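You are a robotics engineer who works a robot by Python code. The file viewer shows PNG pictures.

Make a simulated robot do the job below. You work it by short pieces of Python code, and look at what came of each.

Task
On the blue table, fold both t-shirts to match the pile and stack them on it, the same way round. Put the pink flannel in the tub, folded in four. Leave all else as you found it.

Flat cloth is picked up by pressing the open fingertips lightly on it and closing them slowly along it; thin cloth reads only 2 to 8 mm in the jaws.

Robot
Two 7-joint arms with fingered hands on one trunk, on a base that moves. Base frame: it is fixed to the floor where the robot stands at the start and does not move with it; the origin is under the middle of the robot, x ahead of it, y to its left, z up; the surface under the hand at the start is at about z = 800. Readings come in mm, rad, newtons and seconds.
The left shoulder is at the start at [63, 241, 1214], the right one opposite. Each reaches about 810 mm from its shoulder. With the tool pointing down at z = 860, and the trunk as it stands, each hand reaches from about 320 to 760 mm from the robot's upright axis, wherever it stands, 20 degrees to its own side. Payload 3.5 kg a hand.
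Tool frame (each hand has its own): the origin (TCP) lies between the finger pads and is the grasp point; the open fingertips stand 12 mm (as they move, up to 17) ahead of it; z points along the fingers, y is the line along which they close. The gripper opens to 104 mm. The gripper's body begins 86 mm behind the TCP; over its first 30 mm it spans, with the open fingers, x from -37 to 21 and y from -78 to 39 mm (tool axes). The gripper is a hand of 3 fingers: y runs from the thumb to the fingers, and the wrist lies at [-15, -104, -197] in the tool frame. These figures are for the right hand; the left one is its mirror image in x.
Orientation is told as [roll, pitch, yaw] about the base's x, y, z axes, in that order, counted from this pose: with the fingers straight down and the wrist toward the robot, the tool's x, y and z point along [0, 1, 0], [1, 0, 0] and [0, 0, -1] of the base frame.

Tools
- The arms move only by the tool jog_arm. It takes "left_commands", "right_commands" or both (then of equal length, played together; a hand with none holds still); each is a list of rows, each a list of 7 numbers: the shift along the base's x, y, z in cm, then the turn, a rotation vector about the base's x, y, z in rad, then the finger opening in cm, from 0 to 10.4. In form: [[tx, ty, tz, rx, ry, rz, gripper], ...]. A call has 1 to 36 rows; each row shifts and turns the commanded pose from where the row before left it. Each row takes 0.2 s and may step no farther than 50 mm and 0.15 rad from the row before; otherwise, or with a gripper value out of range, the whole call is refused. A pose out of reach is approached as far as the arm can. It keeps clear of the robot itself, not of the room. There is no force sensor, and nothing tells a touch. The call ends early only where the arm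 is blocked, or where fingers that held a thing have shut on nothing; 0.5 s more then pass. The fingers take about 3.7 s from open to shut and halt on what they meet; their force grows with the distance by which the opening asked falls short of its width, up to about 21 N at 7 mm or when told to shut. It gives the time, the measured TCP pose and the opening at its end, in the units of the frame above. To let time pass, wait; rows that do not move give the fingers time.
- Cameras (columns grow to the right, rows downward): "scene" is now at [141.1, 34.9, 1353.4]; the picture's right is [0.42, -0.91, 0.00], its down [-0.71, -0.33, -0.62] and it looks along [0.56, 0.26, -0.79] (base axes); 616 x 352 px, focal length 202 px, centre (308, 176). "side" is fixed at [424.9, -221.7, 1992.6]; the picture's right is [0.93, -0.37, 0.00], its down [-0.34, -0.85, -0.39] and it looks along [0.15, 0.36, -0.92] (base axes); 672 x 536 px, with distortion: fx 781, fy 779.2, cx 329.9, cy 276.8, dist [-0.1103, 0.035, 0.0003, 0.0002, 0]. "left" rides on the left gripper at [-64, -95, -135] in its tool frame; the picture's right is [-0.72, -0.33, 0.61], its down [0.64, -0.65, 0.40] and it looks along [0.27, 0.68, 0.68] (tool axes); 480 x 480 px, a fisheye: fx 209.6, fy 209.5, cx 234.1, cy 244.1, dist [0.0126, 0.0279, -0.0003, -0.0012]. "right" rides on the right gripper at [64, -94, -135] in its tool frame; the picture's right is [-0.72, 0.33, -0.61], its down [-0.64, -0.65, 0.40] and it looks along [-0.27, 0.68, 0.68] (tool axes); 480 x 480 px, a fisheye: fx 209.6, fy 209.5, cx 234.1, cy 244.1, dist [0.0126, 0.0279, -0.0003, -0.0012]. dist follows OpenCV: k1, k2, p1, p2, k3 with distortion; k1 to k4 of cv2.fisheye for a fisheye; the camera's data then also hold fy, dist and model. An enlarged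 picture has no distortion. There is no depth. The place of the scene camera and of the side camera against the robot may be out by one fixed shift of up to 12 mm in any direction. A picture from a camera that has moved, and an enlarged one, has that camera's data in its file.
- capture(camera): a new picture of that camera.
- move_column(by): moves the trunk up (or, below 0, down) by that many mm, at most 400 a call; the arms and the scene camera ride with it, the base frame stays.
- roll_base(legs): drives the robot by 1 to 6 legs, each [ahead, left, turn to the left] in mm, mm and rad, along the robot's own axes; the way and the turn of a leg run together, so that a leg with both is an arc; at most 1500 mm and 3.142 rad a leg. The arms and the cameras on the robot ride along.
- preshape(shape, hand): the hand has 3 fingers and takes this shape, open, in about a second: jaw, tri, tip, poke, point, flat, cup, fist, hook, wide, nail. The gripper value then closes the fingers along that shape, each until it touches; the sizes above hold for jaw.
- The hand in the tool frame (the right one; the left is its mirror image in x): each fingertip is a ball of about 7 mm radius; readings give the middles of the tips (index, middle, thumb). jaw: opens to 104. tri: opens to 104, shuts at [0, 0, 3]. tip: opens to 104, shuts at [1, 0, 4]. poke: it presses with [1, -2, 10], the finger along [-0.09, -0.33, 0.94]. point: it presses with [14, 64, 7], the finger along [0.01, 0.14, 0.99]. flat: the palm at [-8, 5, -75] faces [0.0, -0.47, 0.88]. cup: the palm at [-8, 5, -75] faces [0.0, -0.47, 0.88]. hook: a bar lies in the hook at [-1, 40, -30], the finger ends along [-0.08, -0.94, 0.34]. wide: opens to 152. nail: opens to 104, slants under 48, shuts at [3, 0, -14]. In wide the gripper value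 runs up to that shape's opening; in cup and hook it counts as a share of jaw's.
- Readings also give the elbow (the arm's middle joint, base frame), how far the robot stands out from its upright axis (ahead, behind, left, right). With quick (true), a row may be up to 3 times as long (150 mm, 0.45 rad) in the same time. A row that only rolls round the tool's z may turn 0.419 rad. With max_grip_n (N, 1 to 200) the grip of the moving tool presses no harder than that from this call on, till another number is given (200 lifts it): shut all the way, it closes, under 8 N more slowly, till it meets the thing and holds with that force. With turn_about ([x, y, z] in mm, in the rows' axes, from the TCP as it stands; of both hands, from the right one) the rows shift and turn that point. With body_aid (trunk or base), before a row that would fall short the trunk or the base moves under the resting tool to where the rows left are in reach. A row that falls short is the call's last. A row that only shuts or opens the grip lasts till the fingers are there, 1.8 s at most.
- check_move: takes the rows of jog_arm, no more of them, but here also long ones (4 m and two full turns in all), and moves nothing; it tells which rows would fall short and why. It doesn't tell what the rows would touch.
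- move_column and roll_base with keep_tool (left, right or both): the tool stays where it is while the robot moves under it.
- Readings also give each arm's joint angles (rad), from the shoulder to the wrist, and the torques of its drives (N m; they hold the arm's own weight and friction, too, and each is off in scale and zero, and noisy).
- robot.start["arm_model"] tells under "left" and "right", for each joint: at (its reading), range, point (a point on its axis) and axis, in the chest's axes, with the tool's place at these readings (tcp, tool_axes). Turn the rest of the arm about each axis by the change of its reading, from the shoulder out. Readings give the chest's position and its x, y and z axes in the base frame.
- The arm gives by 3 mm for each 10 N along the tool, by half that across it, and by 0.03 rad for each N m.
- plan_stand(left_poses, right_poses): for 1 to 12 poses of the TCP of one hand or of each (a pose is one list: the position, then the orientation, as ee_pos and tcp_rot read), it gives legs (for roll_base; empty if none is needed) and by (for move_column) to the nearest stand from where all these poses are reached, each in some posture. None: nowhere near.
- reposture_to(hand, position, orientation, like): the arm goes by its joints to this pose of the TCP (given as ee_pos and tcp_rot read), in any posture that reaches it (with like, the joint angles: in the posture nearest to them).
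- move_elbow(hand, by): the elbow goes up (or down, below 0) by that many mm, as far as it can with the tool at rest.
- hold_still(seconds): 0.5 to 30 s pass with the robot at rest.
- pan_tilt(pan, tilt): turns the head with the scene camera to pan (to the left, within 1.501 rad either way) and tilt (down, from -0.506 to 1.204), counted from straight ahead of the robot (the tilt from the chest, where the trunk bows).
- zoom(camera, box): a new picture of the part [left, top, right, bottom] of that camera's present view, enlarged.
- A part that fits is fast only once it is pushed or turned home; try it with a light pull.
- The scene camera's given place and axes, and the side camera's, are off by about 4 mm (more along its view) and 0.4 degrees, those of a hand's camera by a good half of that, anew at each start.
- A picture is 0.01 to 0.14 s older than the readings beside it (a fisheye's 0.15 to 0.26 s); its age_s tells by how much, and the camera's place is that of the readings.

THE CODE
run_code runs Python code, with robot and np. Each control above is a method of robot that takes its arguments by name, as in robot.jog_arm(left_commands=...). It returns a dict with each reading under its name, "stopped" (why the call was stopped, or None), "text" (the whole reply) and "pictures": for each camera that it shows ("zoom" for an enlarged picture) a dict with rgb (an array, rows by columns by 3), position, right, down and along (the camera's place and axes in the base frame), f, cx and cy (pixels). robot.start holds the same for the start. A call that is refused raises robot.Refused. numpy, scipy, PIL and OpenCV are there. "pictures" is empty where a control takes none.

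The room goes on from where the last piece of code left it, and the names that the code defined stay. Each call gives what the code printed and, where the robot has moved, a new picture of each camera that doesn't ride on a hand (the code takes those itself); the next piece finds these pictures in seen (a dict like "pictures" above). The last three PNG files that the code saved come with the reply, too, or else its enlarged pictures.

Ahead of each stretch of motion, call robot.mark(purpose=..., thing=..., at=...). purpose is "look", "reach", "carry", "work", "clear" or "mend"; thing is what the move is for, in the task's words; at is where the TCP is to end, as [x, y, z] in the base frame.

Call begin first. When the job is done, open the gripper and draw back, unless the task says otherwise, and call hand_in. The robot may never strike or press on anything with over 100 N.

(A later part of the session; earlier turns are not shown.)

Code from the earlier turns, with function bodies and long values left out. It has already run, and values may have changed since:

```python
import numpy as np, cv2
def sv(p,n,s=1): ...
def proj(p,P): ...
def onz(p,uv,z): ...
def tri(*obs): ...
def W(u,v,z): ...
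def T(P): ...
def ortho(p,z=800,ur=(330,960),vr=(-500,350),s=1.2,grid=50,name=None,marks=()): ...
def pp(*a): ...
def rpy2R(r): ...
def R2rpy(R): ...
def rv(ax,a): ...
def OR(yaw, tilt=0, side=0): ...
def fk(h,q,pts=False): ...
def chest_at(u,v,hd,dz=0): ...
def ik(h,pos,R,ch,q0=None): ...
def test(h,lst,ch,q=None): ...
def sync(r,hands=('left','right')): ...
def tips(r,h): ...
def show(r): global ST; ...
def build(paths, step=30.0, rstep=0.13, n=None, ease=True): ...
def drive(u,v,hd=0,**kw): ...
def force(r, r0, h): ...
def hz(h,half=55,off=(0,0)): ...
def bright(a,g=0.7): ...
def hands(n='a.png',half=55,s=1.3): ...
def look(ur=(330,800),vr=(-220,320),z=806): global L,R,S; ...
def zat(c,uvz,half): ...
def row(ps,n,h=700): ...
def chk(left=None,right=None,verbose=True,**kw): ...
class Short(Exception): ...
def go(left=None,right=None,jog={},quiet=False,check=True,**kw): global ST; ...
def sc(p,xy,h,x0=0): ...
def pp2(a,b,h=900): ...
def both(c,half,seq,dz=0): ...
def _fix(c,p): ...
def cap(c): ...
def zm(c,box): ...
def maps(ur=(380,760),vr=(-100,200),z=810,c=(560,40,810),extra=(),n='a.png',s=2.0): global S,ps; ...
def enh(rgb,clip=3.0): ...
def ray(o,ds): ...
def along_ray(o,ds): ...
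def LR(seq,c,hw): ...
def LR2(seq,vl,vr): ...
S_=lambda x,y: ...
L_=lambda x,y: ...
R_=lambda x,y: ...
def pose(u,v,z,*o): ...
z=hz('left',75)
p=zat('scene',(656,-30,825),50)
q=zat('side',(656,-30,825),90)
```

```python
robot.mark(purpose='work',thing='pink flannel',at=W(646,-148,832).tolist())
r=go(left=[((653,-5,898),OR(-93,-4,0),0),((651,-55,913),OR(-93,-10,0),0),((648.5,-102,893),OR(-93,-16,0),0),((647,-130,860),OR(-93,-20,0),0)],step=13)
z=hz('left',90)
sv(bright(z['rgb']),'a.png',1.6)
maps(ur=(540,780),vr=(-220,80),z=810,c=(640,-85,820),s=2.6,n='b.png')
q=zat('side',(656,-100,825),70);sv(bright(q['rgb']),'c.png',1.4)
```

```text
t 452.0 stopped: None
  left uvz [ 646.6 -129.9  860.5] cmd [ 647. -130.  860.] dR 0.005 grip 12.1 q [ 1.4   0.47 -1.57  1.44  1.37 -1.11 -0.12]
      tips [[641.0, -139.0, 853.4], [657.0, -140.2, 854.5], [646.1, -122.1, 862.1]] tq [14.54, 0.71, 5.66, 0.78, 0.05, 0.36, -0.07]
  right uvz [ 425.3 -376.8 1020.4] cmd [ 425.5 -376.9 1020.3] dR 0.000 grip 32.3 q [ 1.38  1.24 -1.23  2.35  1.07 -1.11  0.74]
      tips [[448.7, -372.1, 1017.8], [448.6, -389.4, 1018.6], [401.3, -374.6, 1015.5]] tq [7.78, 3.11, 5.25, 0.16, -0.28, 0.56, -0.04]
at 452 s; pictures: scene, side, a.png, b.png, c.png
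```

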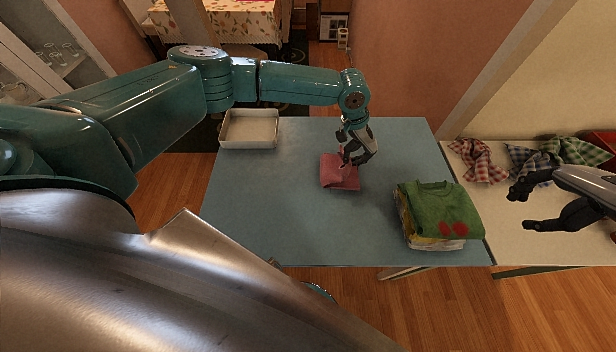

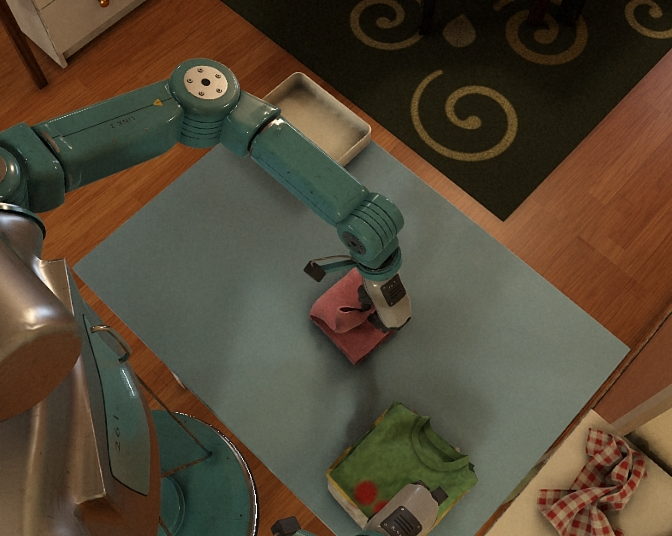

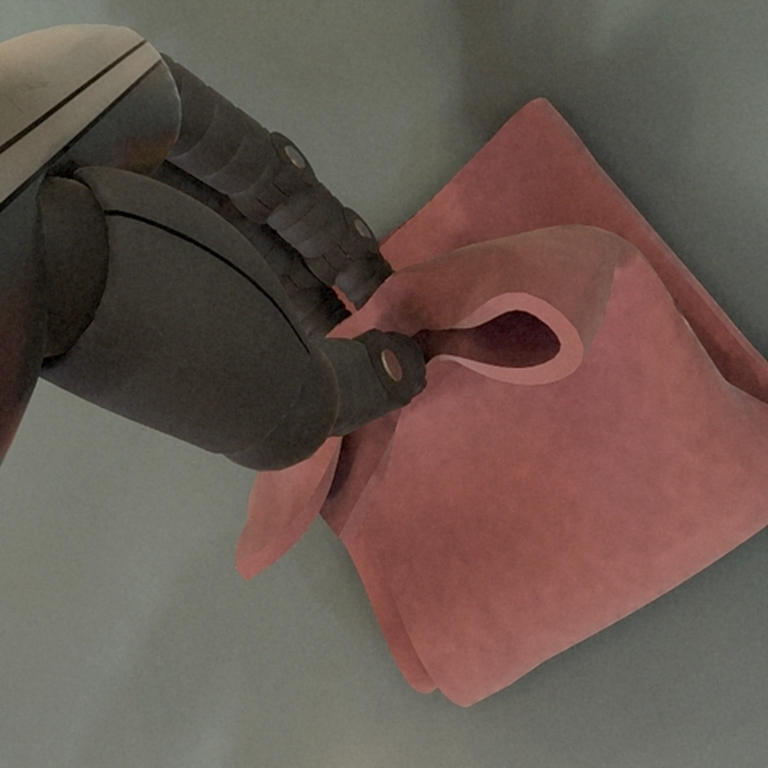

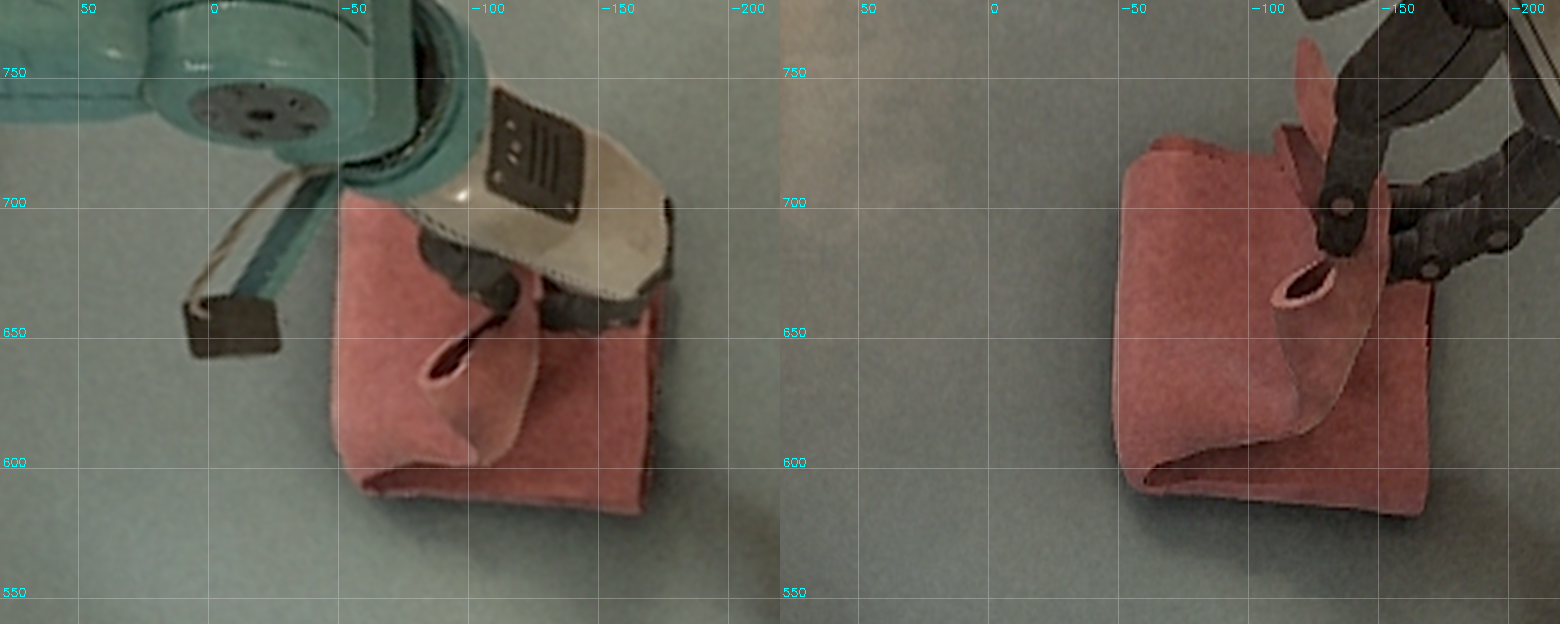

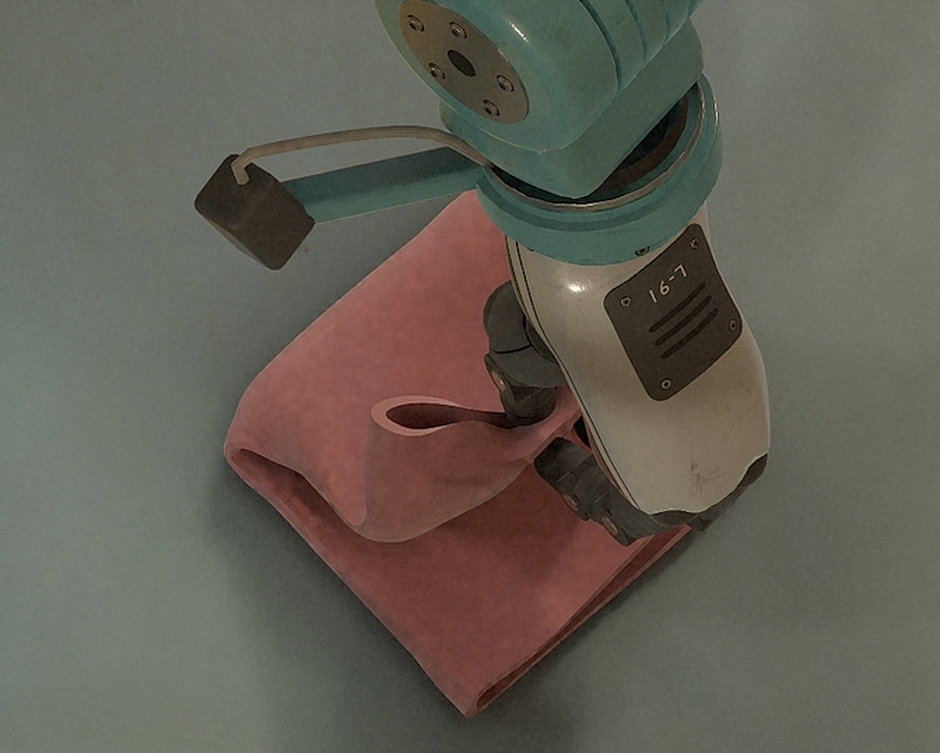

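```python
r=go(left=[((645,-145,831),OR(-93,-21,0),0)],n=4,quiet=True)
r=go(left=[((645,-147,831),OR(-93,-21,0),26)],n=5,ease=False)
z=hz('left',90)
sv(bright(z['rgb']),'a.png',1.6)
maps(ur=(540,780),vr=(-220,80),z=815,c=(640,-85,820),s=2.6,n='b.png')
q=zat('side',(656,-100,825),70);sv(bright(q['rgb']),'c.png',1.4)
```

```text
t 455.2 stopped: None
  left uvz [ 644.7 -146.8  831.7] cmd [ 645. -147.  831.] dR 0.003 grip 25.1 q [ 1.36  0.38 -1.58  1.32  1.34 -1.09 -0.14]
      tips [[637.9, -164.0, 820.6], [654.8, -164.1, 820.7], [646.9, -125.8, 837.0]] tq [15.24, 0.2, 5.39, 0.81, 0.13, 0.24, 0.0]
  right uvz [ 425.4 -376.9 1020.3] cmd [ 425.5 -376.9 1020.3] dR 0.000 grip 32.3 q [ 1.38  1.24 -1.23  2.35  1.07 -1.11  0.74]
      tips [[448.8, -372.2, 1017.7], [448.6, -389.5, 1018.5], [401.4, -374.8, 1015.4]] tq [8.05, 2.63, 5.21, 0.19, -0.3, 0.53, -0.04]
at 455 s; pictures: scene, side, a.png, b.png, c.png
```

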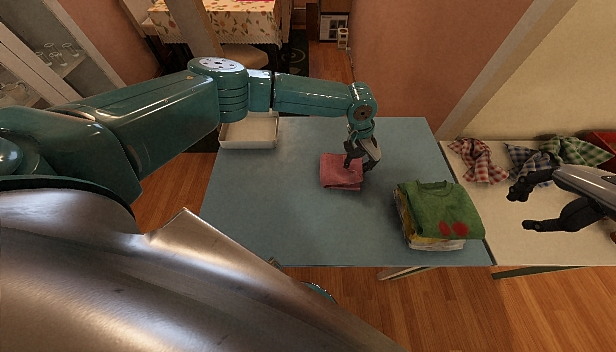

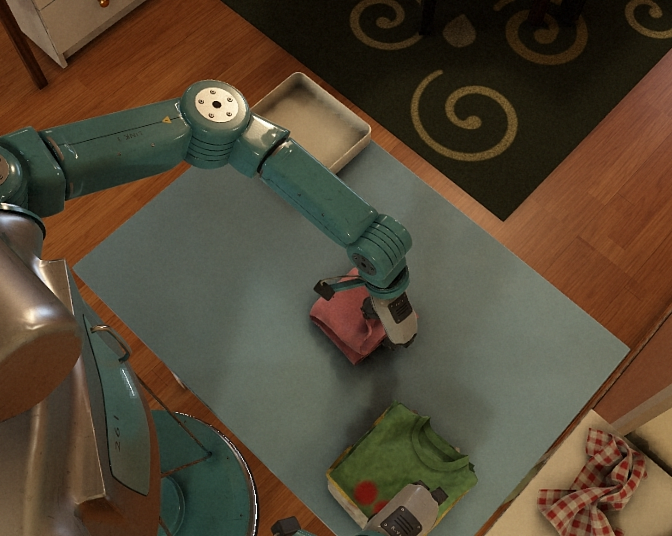

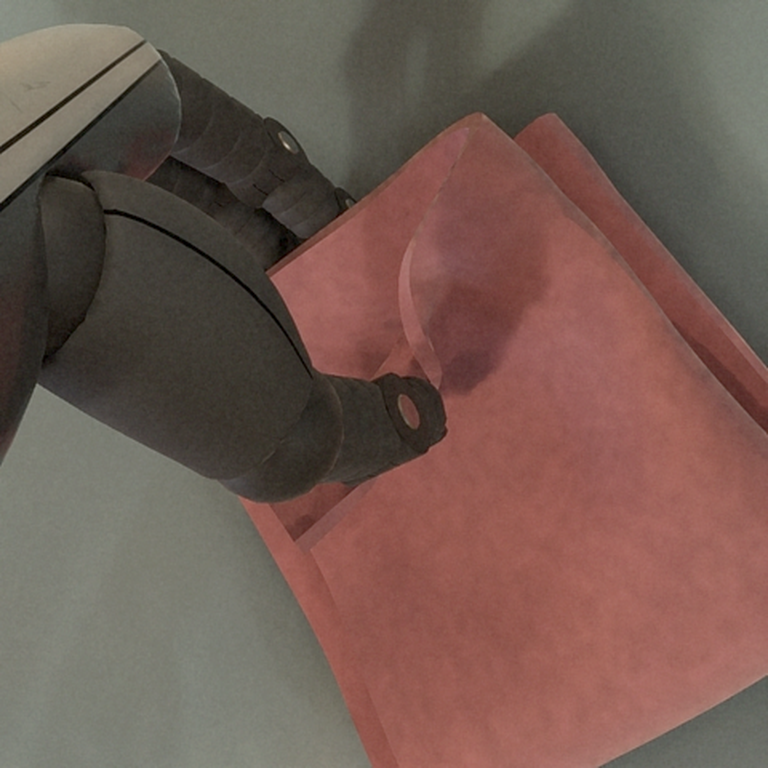

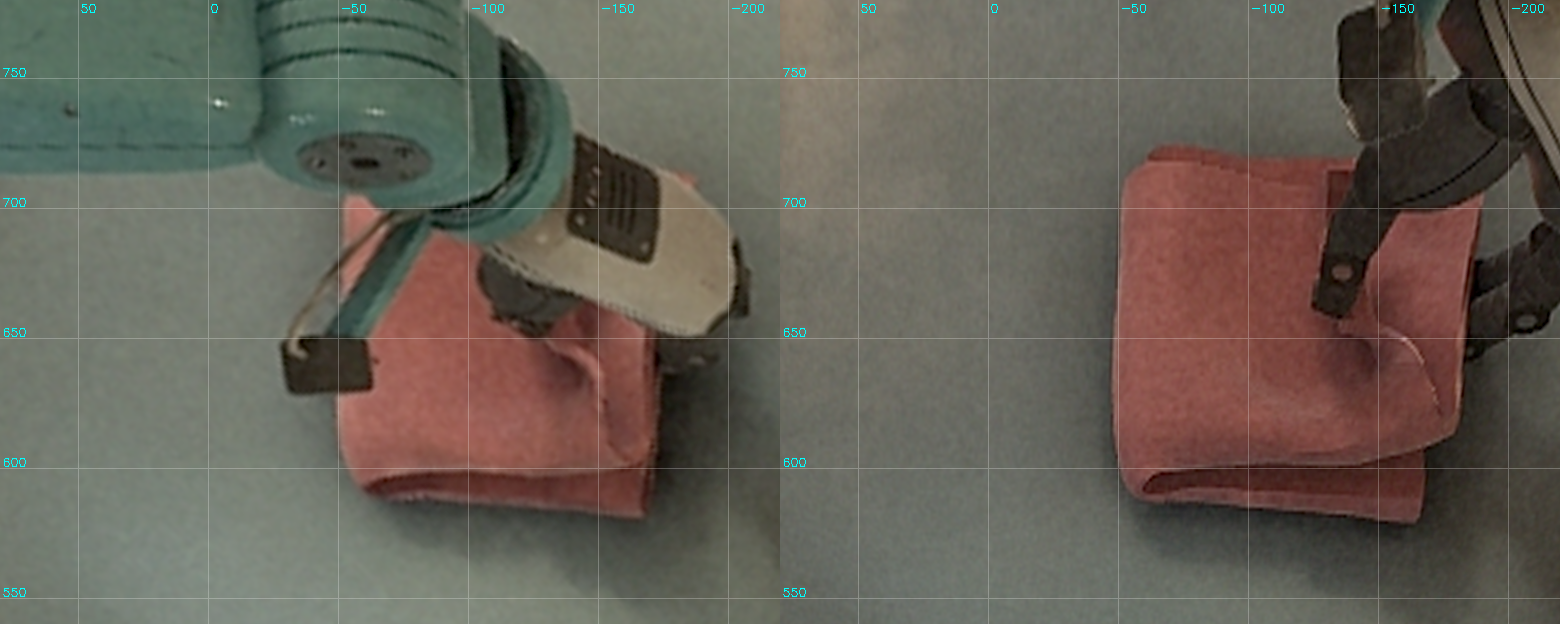

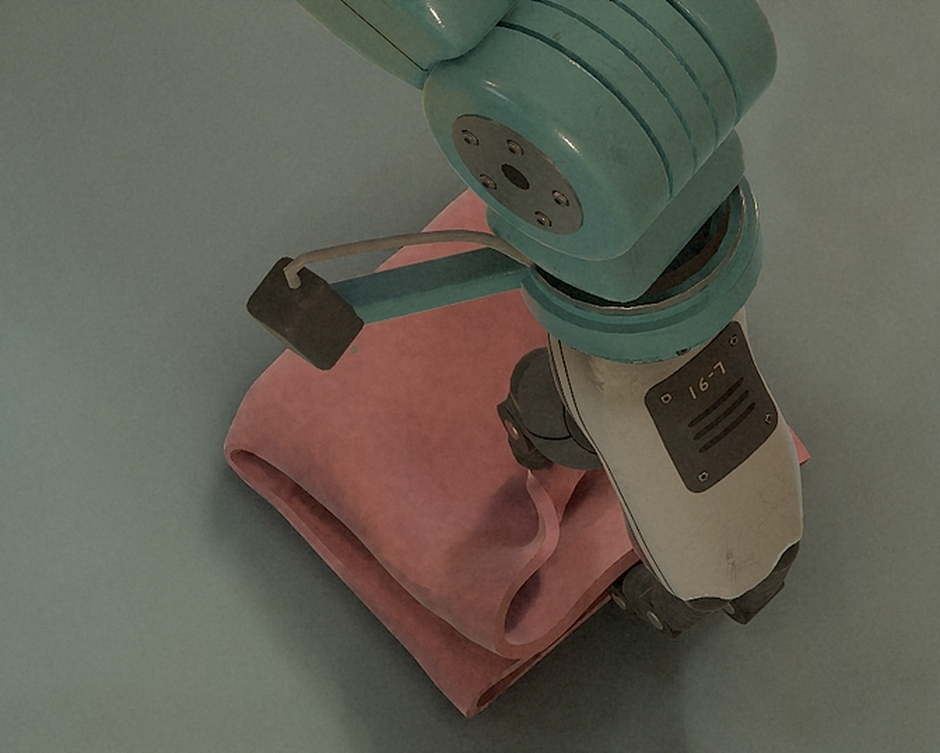

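```python
robot.mark(purpose='clear',thing='pink flannel',at=W(648,-165,885).tolist())
r=go(left=[((644,-165,833),OR(-93,-14,0),28),((644,-180,842),OR(-93,-8,0),32),((646,-175,868),OR(-93,-4,0),36),((650,-150,895),OR(-93,0,0),40)],step=9)
z=hz('left',100,off=(25,15))
sv(bright(z['rgb']),'a.png',1.6)
maps(ur=(540,780),vr=(-220,80),z=815,c=(640,-85,820),s=2.6,n='b.png')
q=zat('side',(656,-100,825),70);sv(bright(q['rgb']),'c.png',1.4)
```

```text
t 458.1 stopped: None
  left uvz [ 650.  -150.   896.2] cmd [ 650. -150.  895.] dR 0.004 grip 38.5 q [ 1.33  0.64 -1.44  1.62  1.38 -0.85 -0.18]
      tips [[642.9, -176.0, 892.1], [660.6, -177.2, 891.8], [651.1, -121.8, 893.4]] tq [13.41, 0.83, 6.36, 1.36, 0.24, 0.53, -0.02]
  right uvz [ 425.3 -376.9 1020.3] cmd [ 425.5 -376.9 1020.3] dR 0.000 grip 32.3 q [ 1.38  1.24 -1.23  2.35  1.06 -1.11  0.73]
      tips [[448.7, -372.2, 1017.7], [448.5, -389.5, 1018.5], [401.3, -374.7, 1015.4]] tq [8.2, 2.35, 5.16, 0.33, -0.27, 0.52, -0.04]
at 458 s; pictures: scene, side, a.png, b.png, c.png
```

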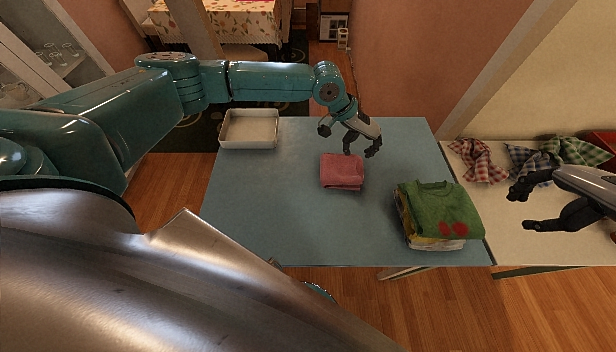

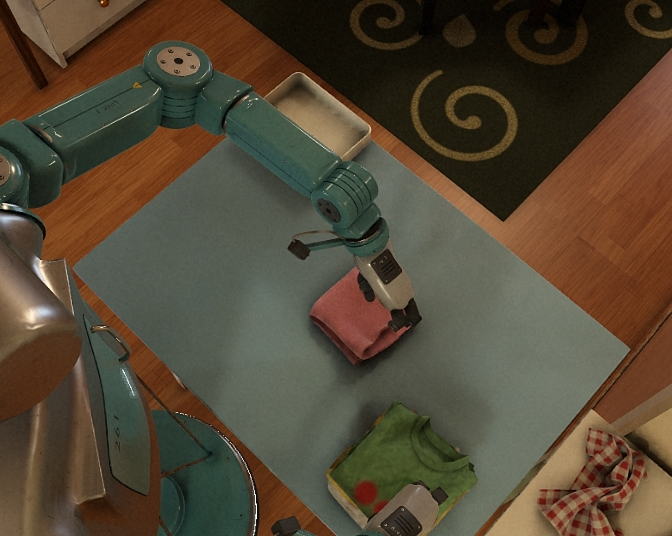

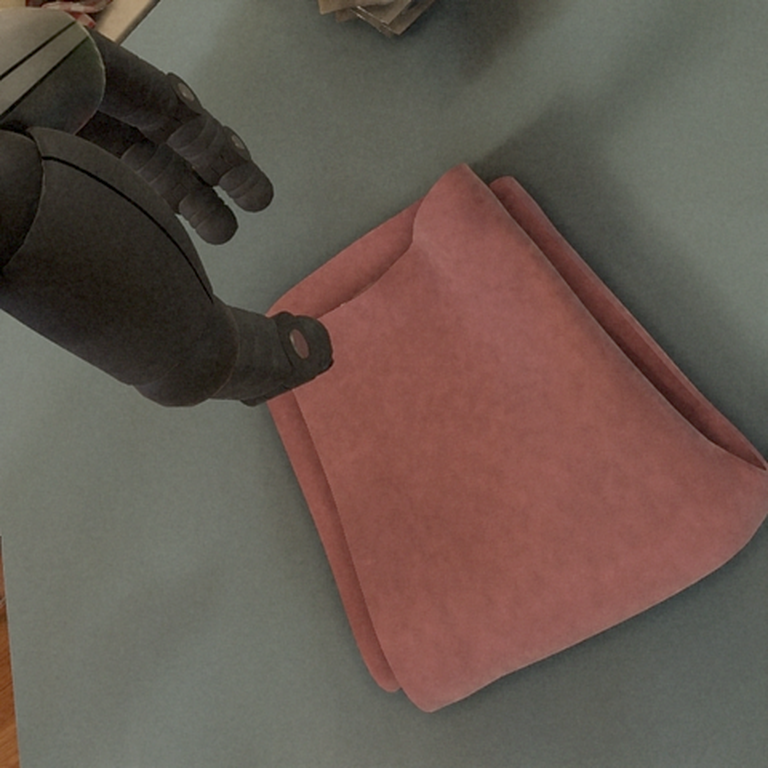

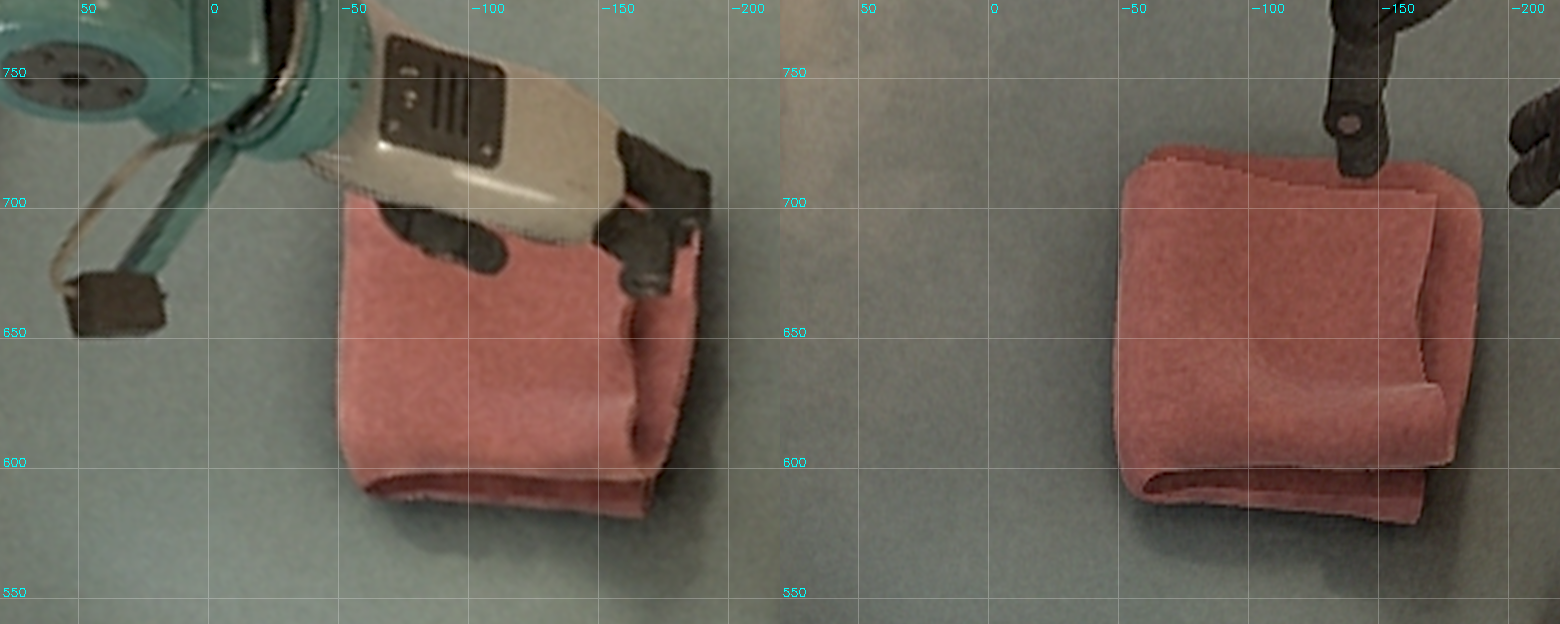

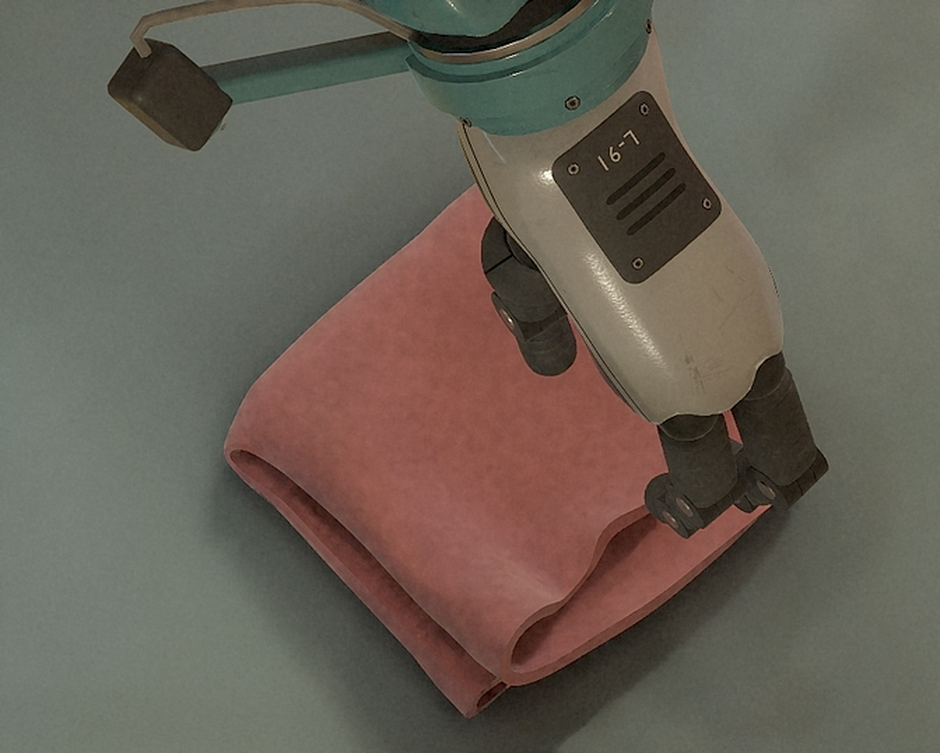

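```python
q=zat('side',(830,200,830),85); p=zat('scene',(830,200,830),38)
sv(np.hstack([ortho(x,z=850,ur=(720,940),vr=(70,330),s=3) for x in (q,p)]),'a.png')
sv(np.hstack([ortho(x,z=804,ur=(720,940),vr=(70,330),s=3) for x in (q,p)]),'b.png')
```

```text
at 458 s; pictures: a.png, b.png
```

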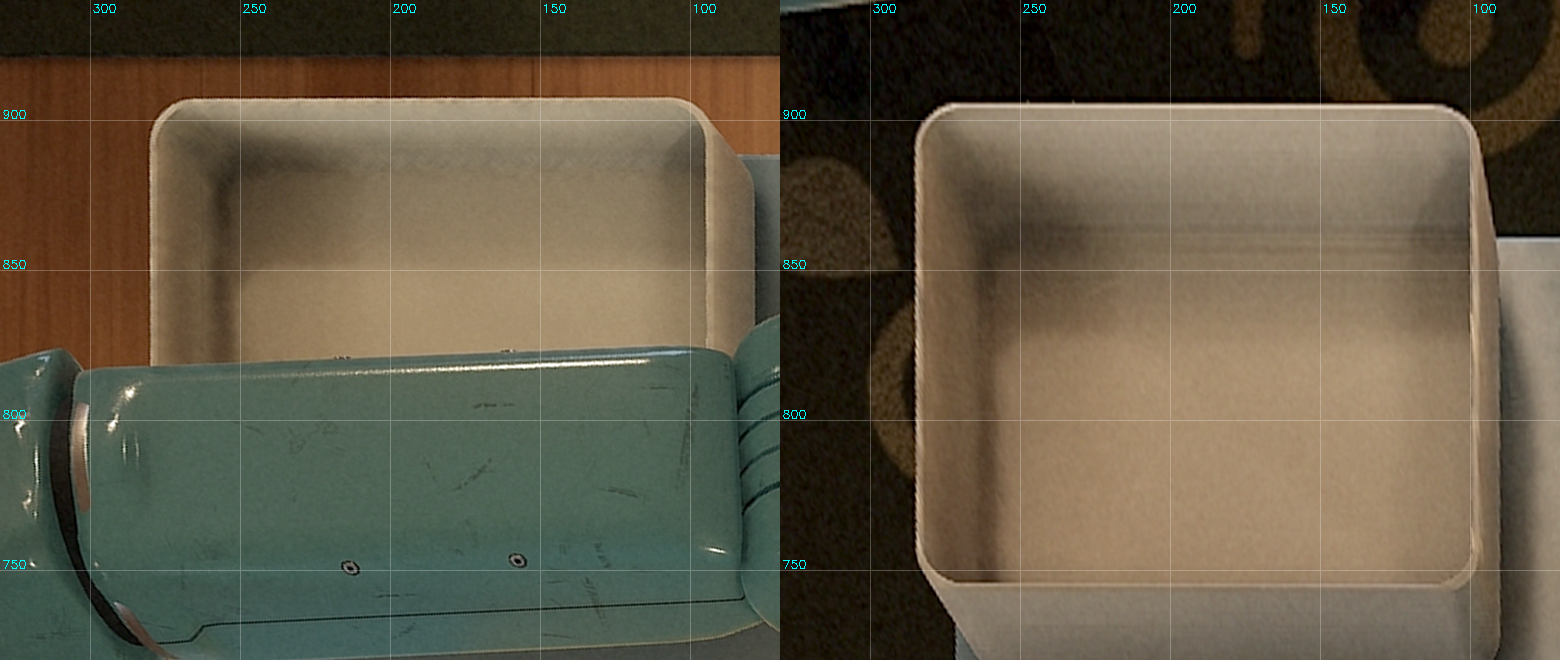

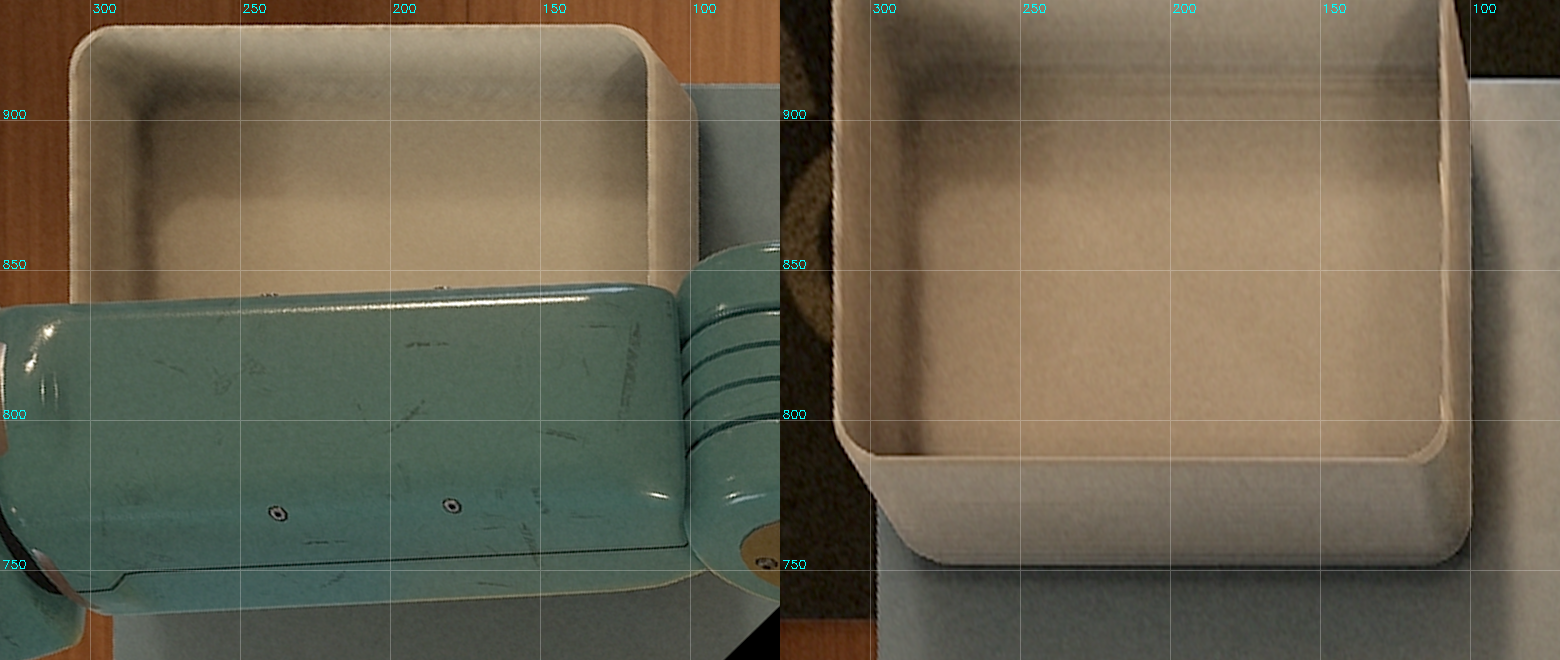

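```python
robot.mark(purpose='reach',thing='pink flannel',at=W(652,-63,818).tolist())
r=go(left=[((652,-90,880),OR(-92,8,0),42),((652,-62,850),OR(-92,12,0),42),((652,-62,818),OR(-92,12,0),42)],step=16)
z=hz('left',70); p=zat('scene',(652,-80,815),35)
sv(bright(z['rgb']),'a.png',1.6); sv(bright(p['rgb']),'b.png',1.4)
```

```text
t 460.5 stopped: None
  left uvz [652.  -61.9 819.2] cmd [652. -62. 818.] dR 0.004 grip 40.3 q [ 1.02  0.93 -1.41  1.69  1.62 -0.46 -0.64]
      tips [[645.3, -88.3, 820.7], [661.7, -89.4, 821.1], [654.8, -33.7, 810.3]] tq [10.38, 3.29, 4.66, 1.93, 0.16, 0.32, 0.05]
  right uvz [ 425.2 -376.8 1020.4] cmd [ 425.5 -376.9 1020.3] dR 0.000 grip 32.3 q [ 1.38  1.24 -1.23  2.35  1.06 -1.11  0.74]
      tips [[448.6, -372.1, 1017.8], [448.4, -389.5, 1018.6], [401.2, -374.7, 1015.5]] tq [7.98, 2.3, 5.24, 0.14, -0.29, 0.57, -0.03]
at 461 s; pictures: scene, side, a.png, b.png
```

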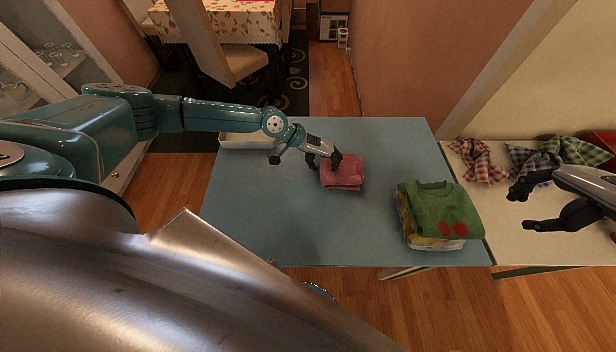

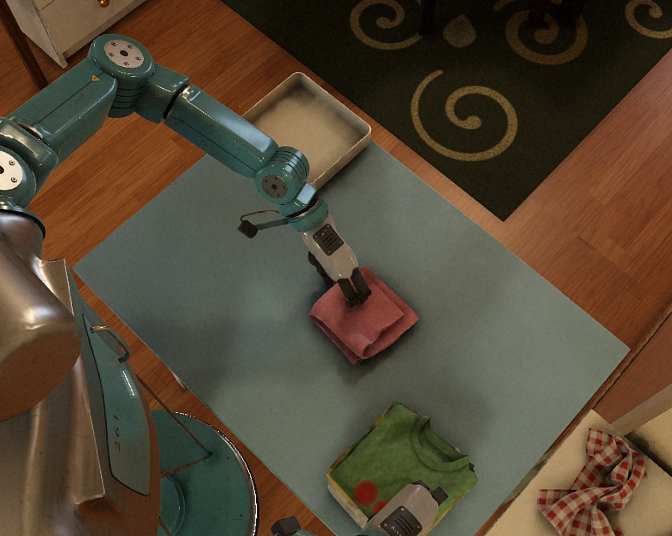

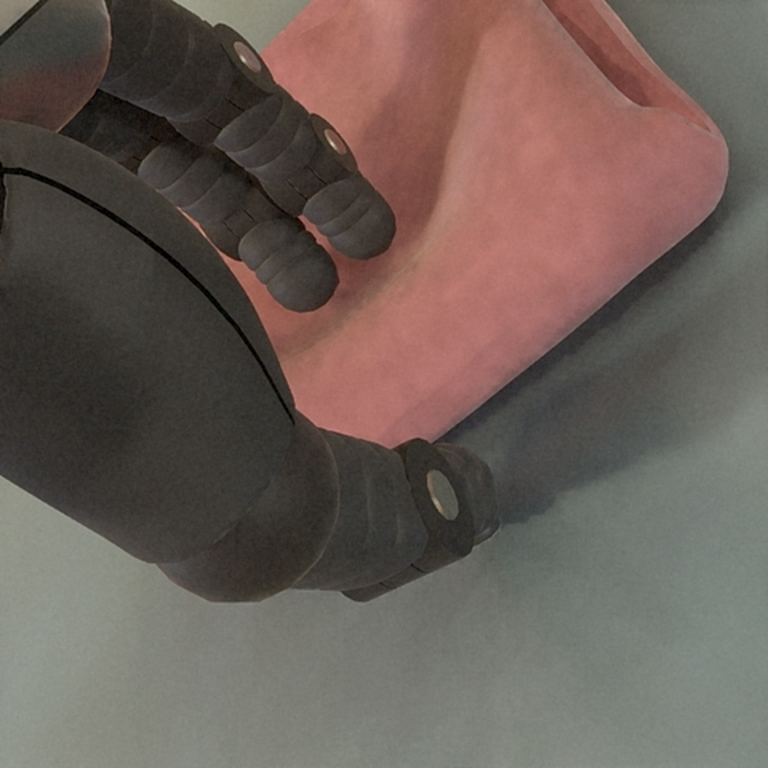

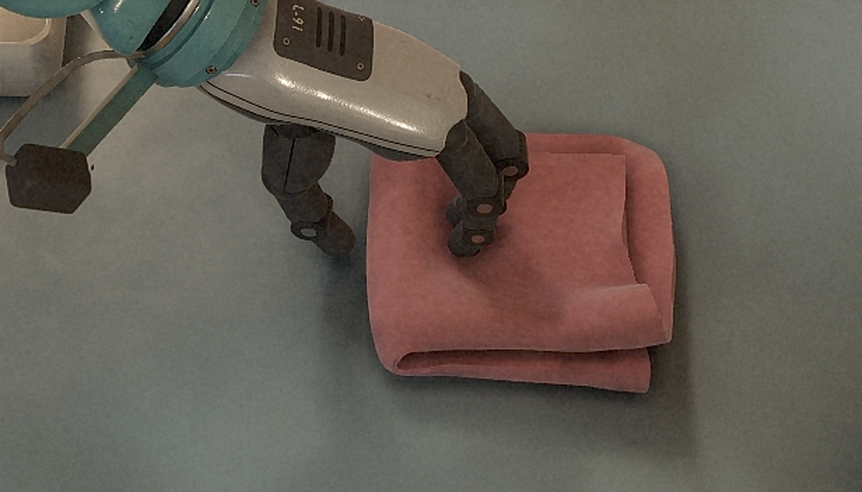

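```python
robot.mark(purpose='carry',thing='pink flannel',at=W(652,-75,850).tolist())
r=go(left=[((652,-74,814.5),OR(-92,17,0),0)],n=10,ease=False,jog=dict(max_grip_n=13))
z0=hz('left',70)
r=go(left=[((654,-76,855),OR(-92,20,0),0)],step=10)
z=hz('left',80); p=zat('scene',(652,-100,830),38)
sv(bright(np.hstack([z0['rgb'],z['rgb']])),'a.png',1.5); sv(bright(p['rgb']),'b.png',1.4)
```

```text
t 462.7 stopped: None
  left uvz [652.9 -73.1 817.6] cmd [652.  -74.  814.5] dR 0.005 grip 16.9 q [ 0.94  0.91 -1.34  1.65  1.75 -0.41 -0.82]
      tips [[647.6, -86.2, 818.4], [663.6, -86.9, 818.4], [653.3, -64.1, 814.0]] tq [8.59, 3.02, 3.35, 1.06, -0.08, 0.21, 0.03]
  right uvz [ 424.9 -376.7 1020.5] cmd [ 425.5 -376.9 1020.3] dR 0.000 grip 32.3 q [ 1.38  1.24 -1.23  2.35  1.06 -1.11  0.74]
      tips [[448.3, -372.0, 1017.9], [448.2, -389.3, 1018.7], [400.9, -374.6, 1015.6]] tq [8.13, 2.48, 5.14, 0.11, -0.28, 0.52, -0.04]
t 464.5 stopped: None
  left uvz [654.  -76.3 855.2] cmd [654. -76. 855.] dR 0.003 grip 14.5 q [ 0.96  0.96 -1.29  1.73  1.78 -0.43 -0.8 ]
      tips [[647.9, -89.5, 857.1], [664.8, -90.0, 856.7], [653.7, -68.9, 852.1]] tq [11.37, 4.41, 5.32, 2.27, 0.29, 0.38, 0.07]
  right uvz [ 425.4 -376.9 1020.4] cmd [ 425.5 -376.9 1020.3] dR 0.000 grip 32.3 q [ 1.38  1.24 -1.23  2.35  1.06 -1.11  0.74]
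      tips [[448.8, -372.2, 1017.8], [448.6, -389.5, 1018.6], [401.4, -374.8, 1015.5]] tq [8.02, 2.52, 5.3, 0.16, -0.3, 0.53, -0.04]
at 464 s; pictures: scene, side, a.png, b.png
```

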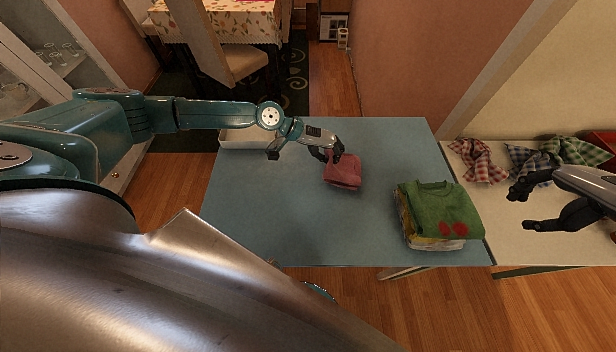

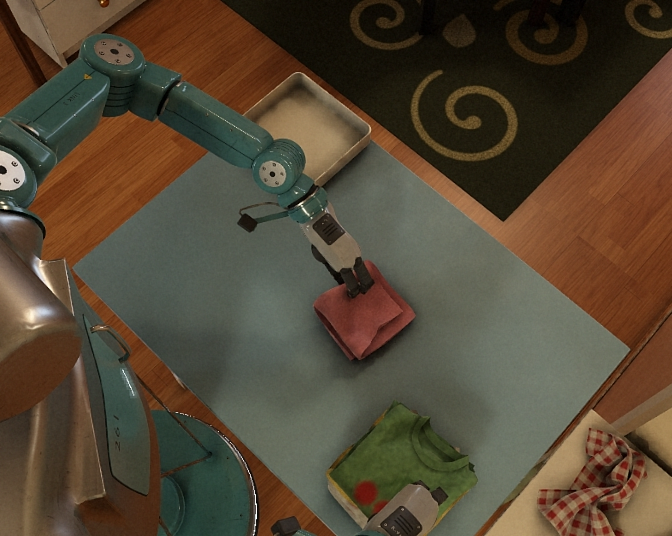

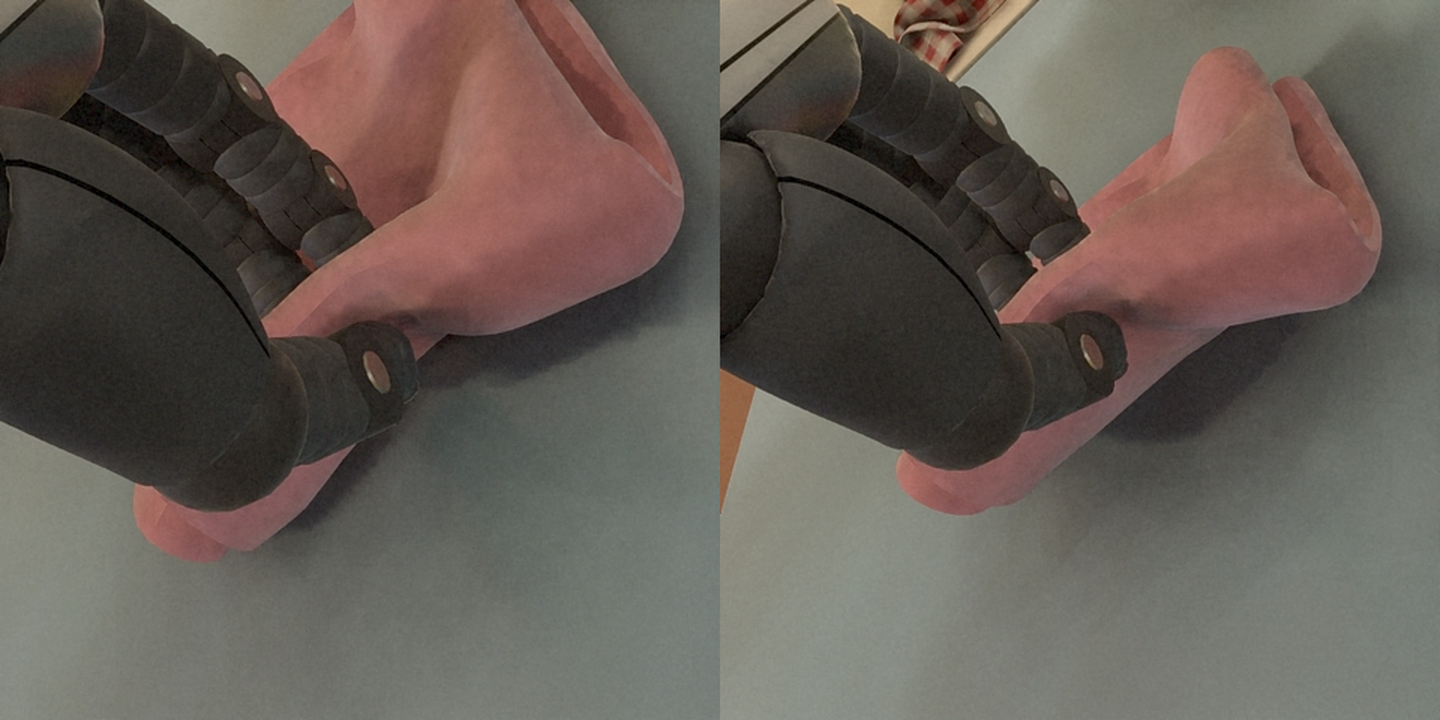

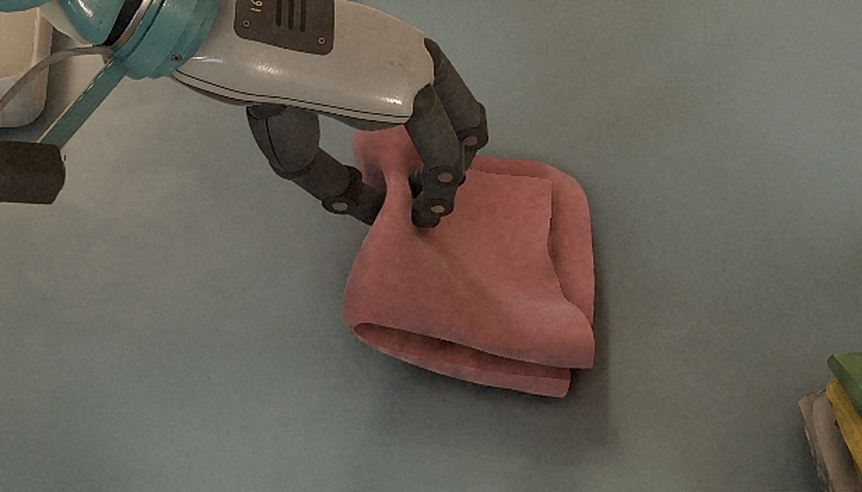

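```python
print(OR(-90,0,10)[:,2]@ (W(1,0,0)-W(0,0,0)))
L=[((665,-70,920),OR(-92,24,0),0),((710,-15,985),OR(-91,26,0),0),((780,75,1005),OR(-90,26,0),0),((827,150,995),OR(-90,26,0),0)]
L2=[((829,150,930),OR(-90,26,0),0),((829,190,890),OR(-90,22,0),0),((829,215,850),OR(-90,14,0),0),((829,224,830),OR(-90,8,0),0)]
print(chk(L+L2,step=30))
```

```text
0.1736481776669303
21 rows: OK
True
at 464 s; pictures: scene, side
```

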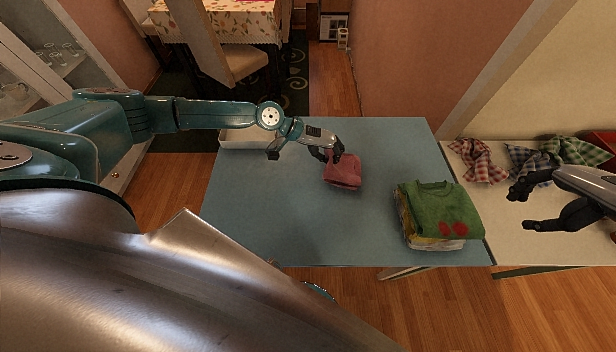

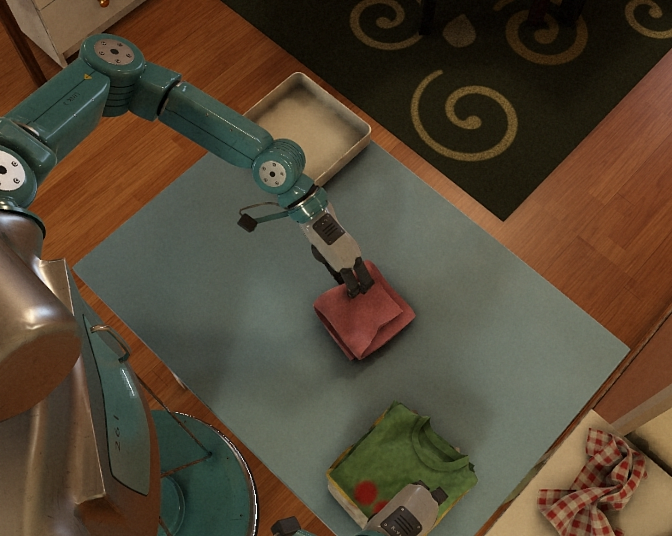

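```python
robot.mark(purpose='carry',thing='pink flannel',at=W(829,224,830).tolist())
L[-1]=((827,160,995),OR(-90,26,0),0)
r=go(L,step=22)
pS=zat('scene',(827,160,910),55); qS=zat('side',(827,160,910),100); pl=cap('left')
sv(bright(pS['rgb']),'a.png',1.6); sv(bright(qS['rgb']),'b.png',1.4); sv(bright(pl['rgb']),'c.png',2)
```

```text
t 468.8 stopped: None
  left uvz [827.  160.  995.5] cmd [827. 160. 995.] dR 0.003 grip 13.4 q [ 1.06  1.2  -0.91  1.02  2.45 -1.3  -1.49]
      tips [[821.2, 146.4, 997.4], [838.2, 146.9, 998.4], [828.1, 166.0, 990.3]] tq [10.0, 7.07, 5.45, 0.62, 0.93, -0.06, 0.04]
  right uvz [ 425.2 -377.  1020.3] cmd [ 425.5 -376.9 1020.3] dR 0.000 grip 32.3 q [ 1.38  1.24 -1.23  2.35  1.07 -1.11  0.73]
      tips [[448.7, -372.3, 1017.7], [448.5, -389.6, 1018.5], [401.2, -374.8, 1015.4]] tq [8.29, 2.17, 5.25, 0.1, -0.27, 0.54, -0.04]
at 469 s; pictures: scene, side, a.png, b.png, c.png
```

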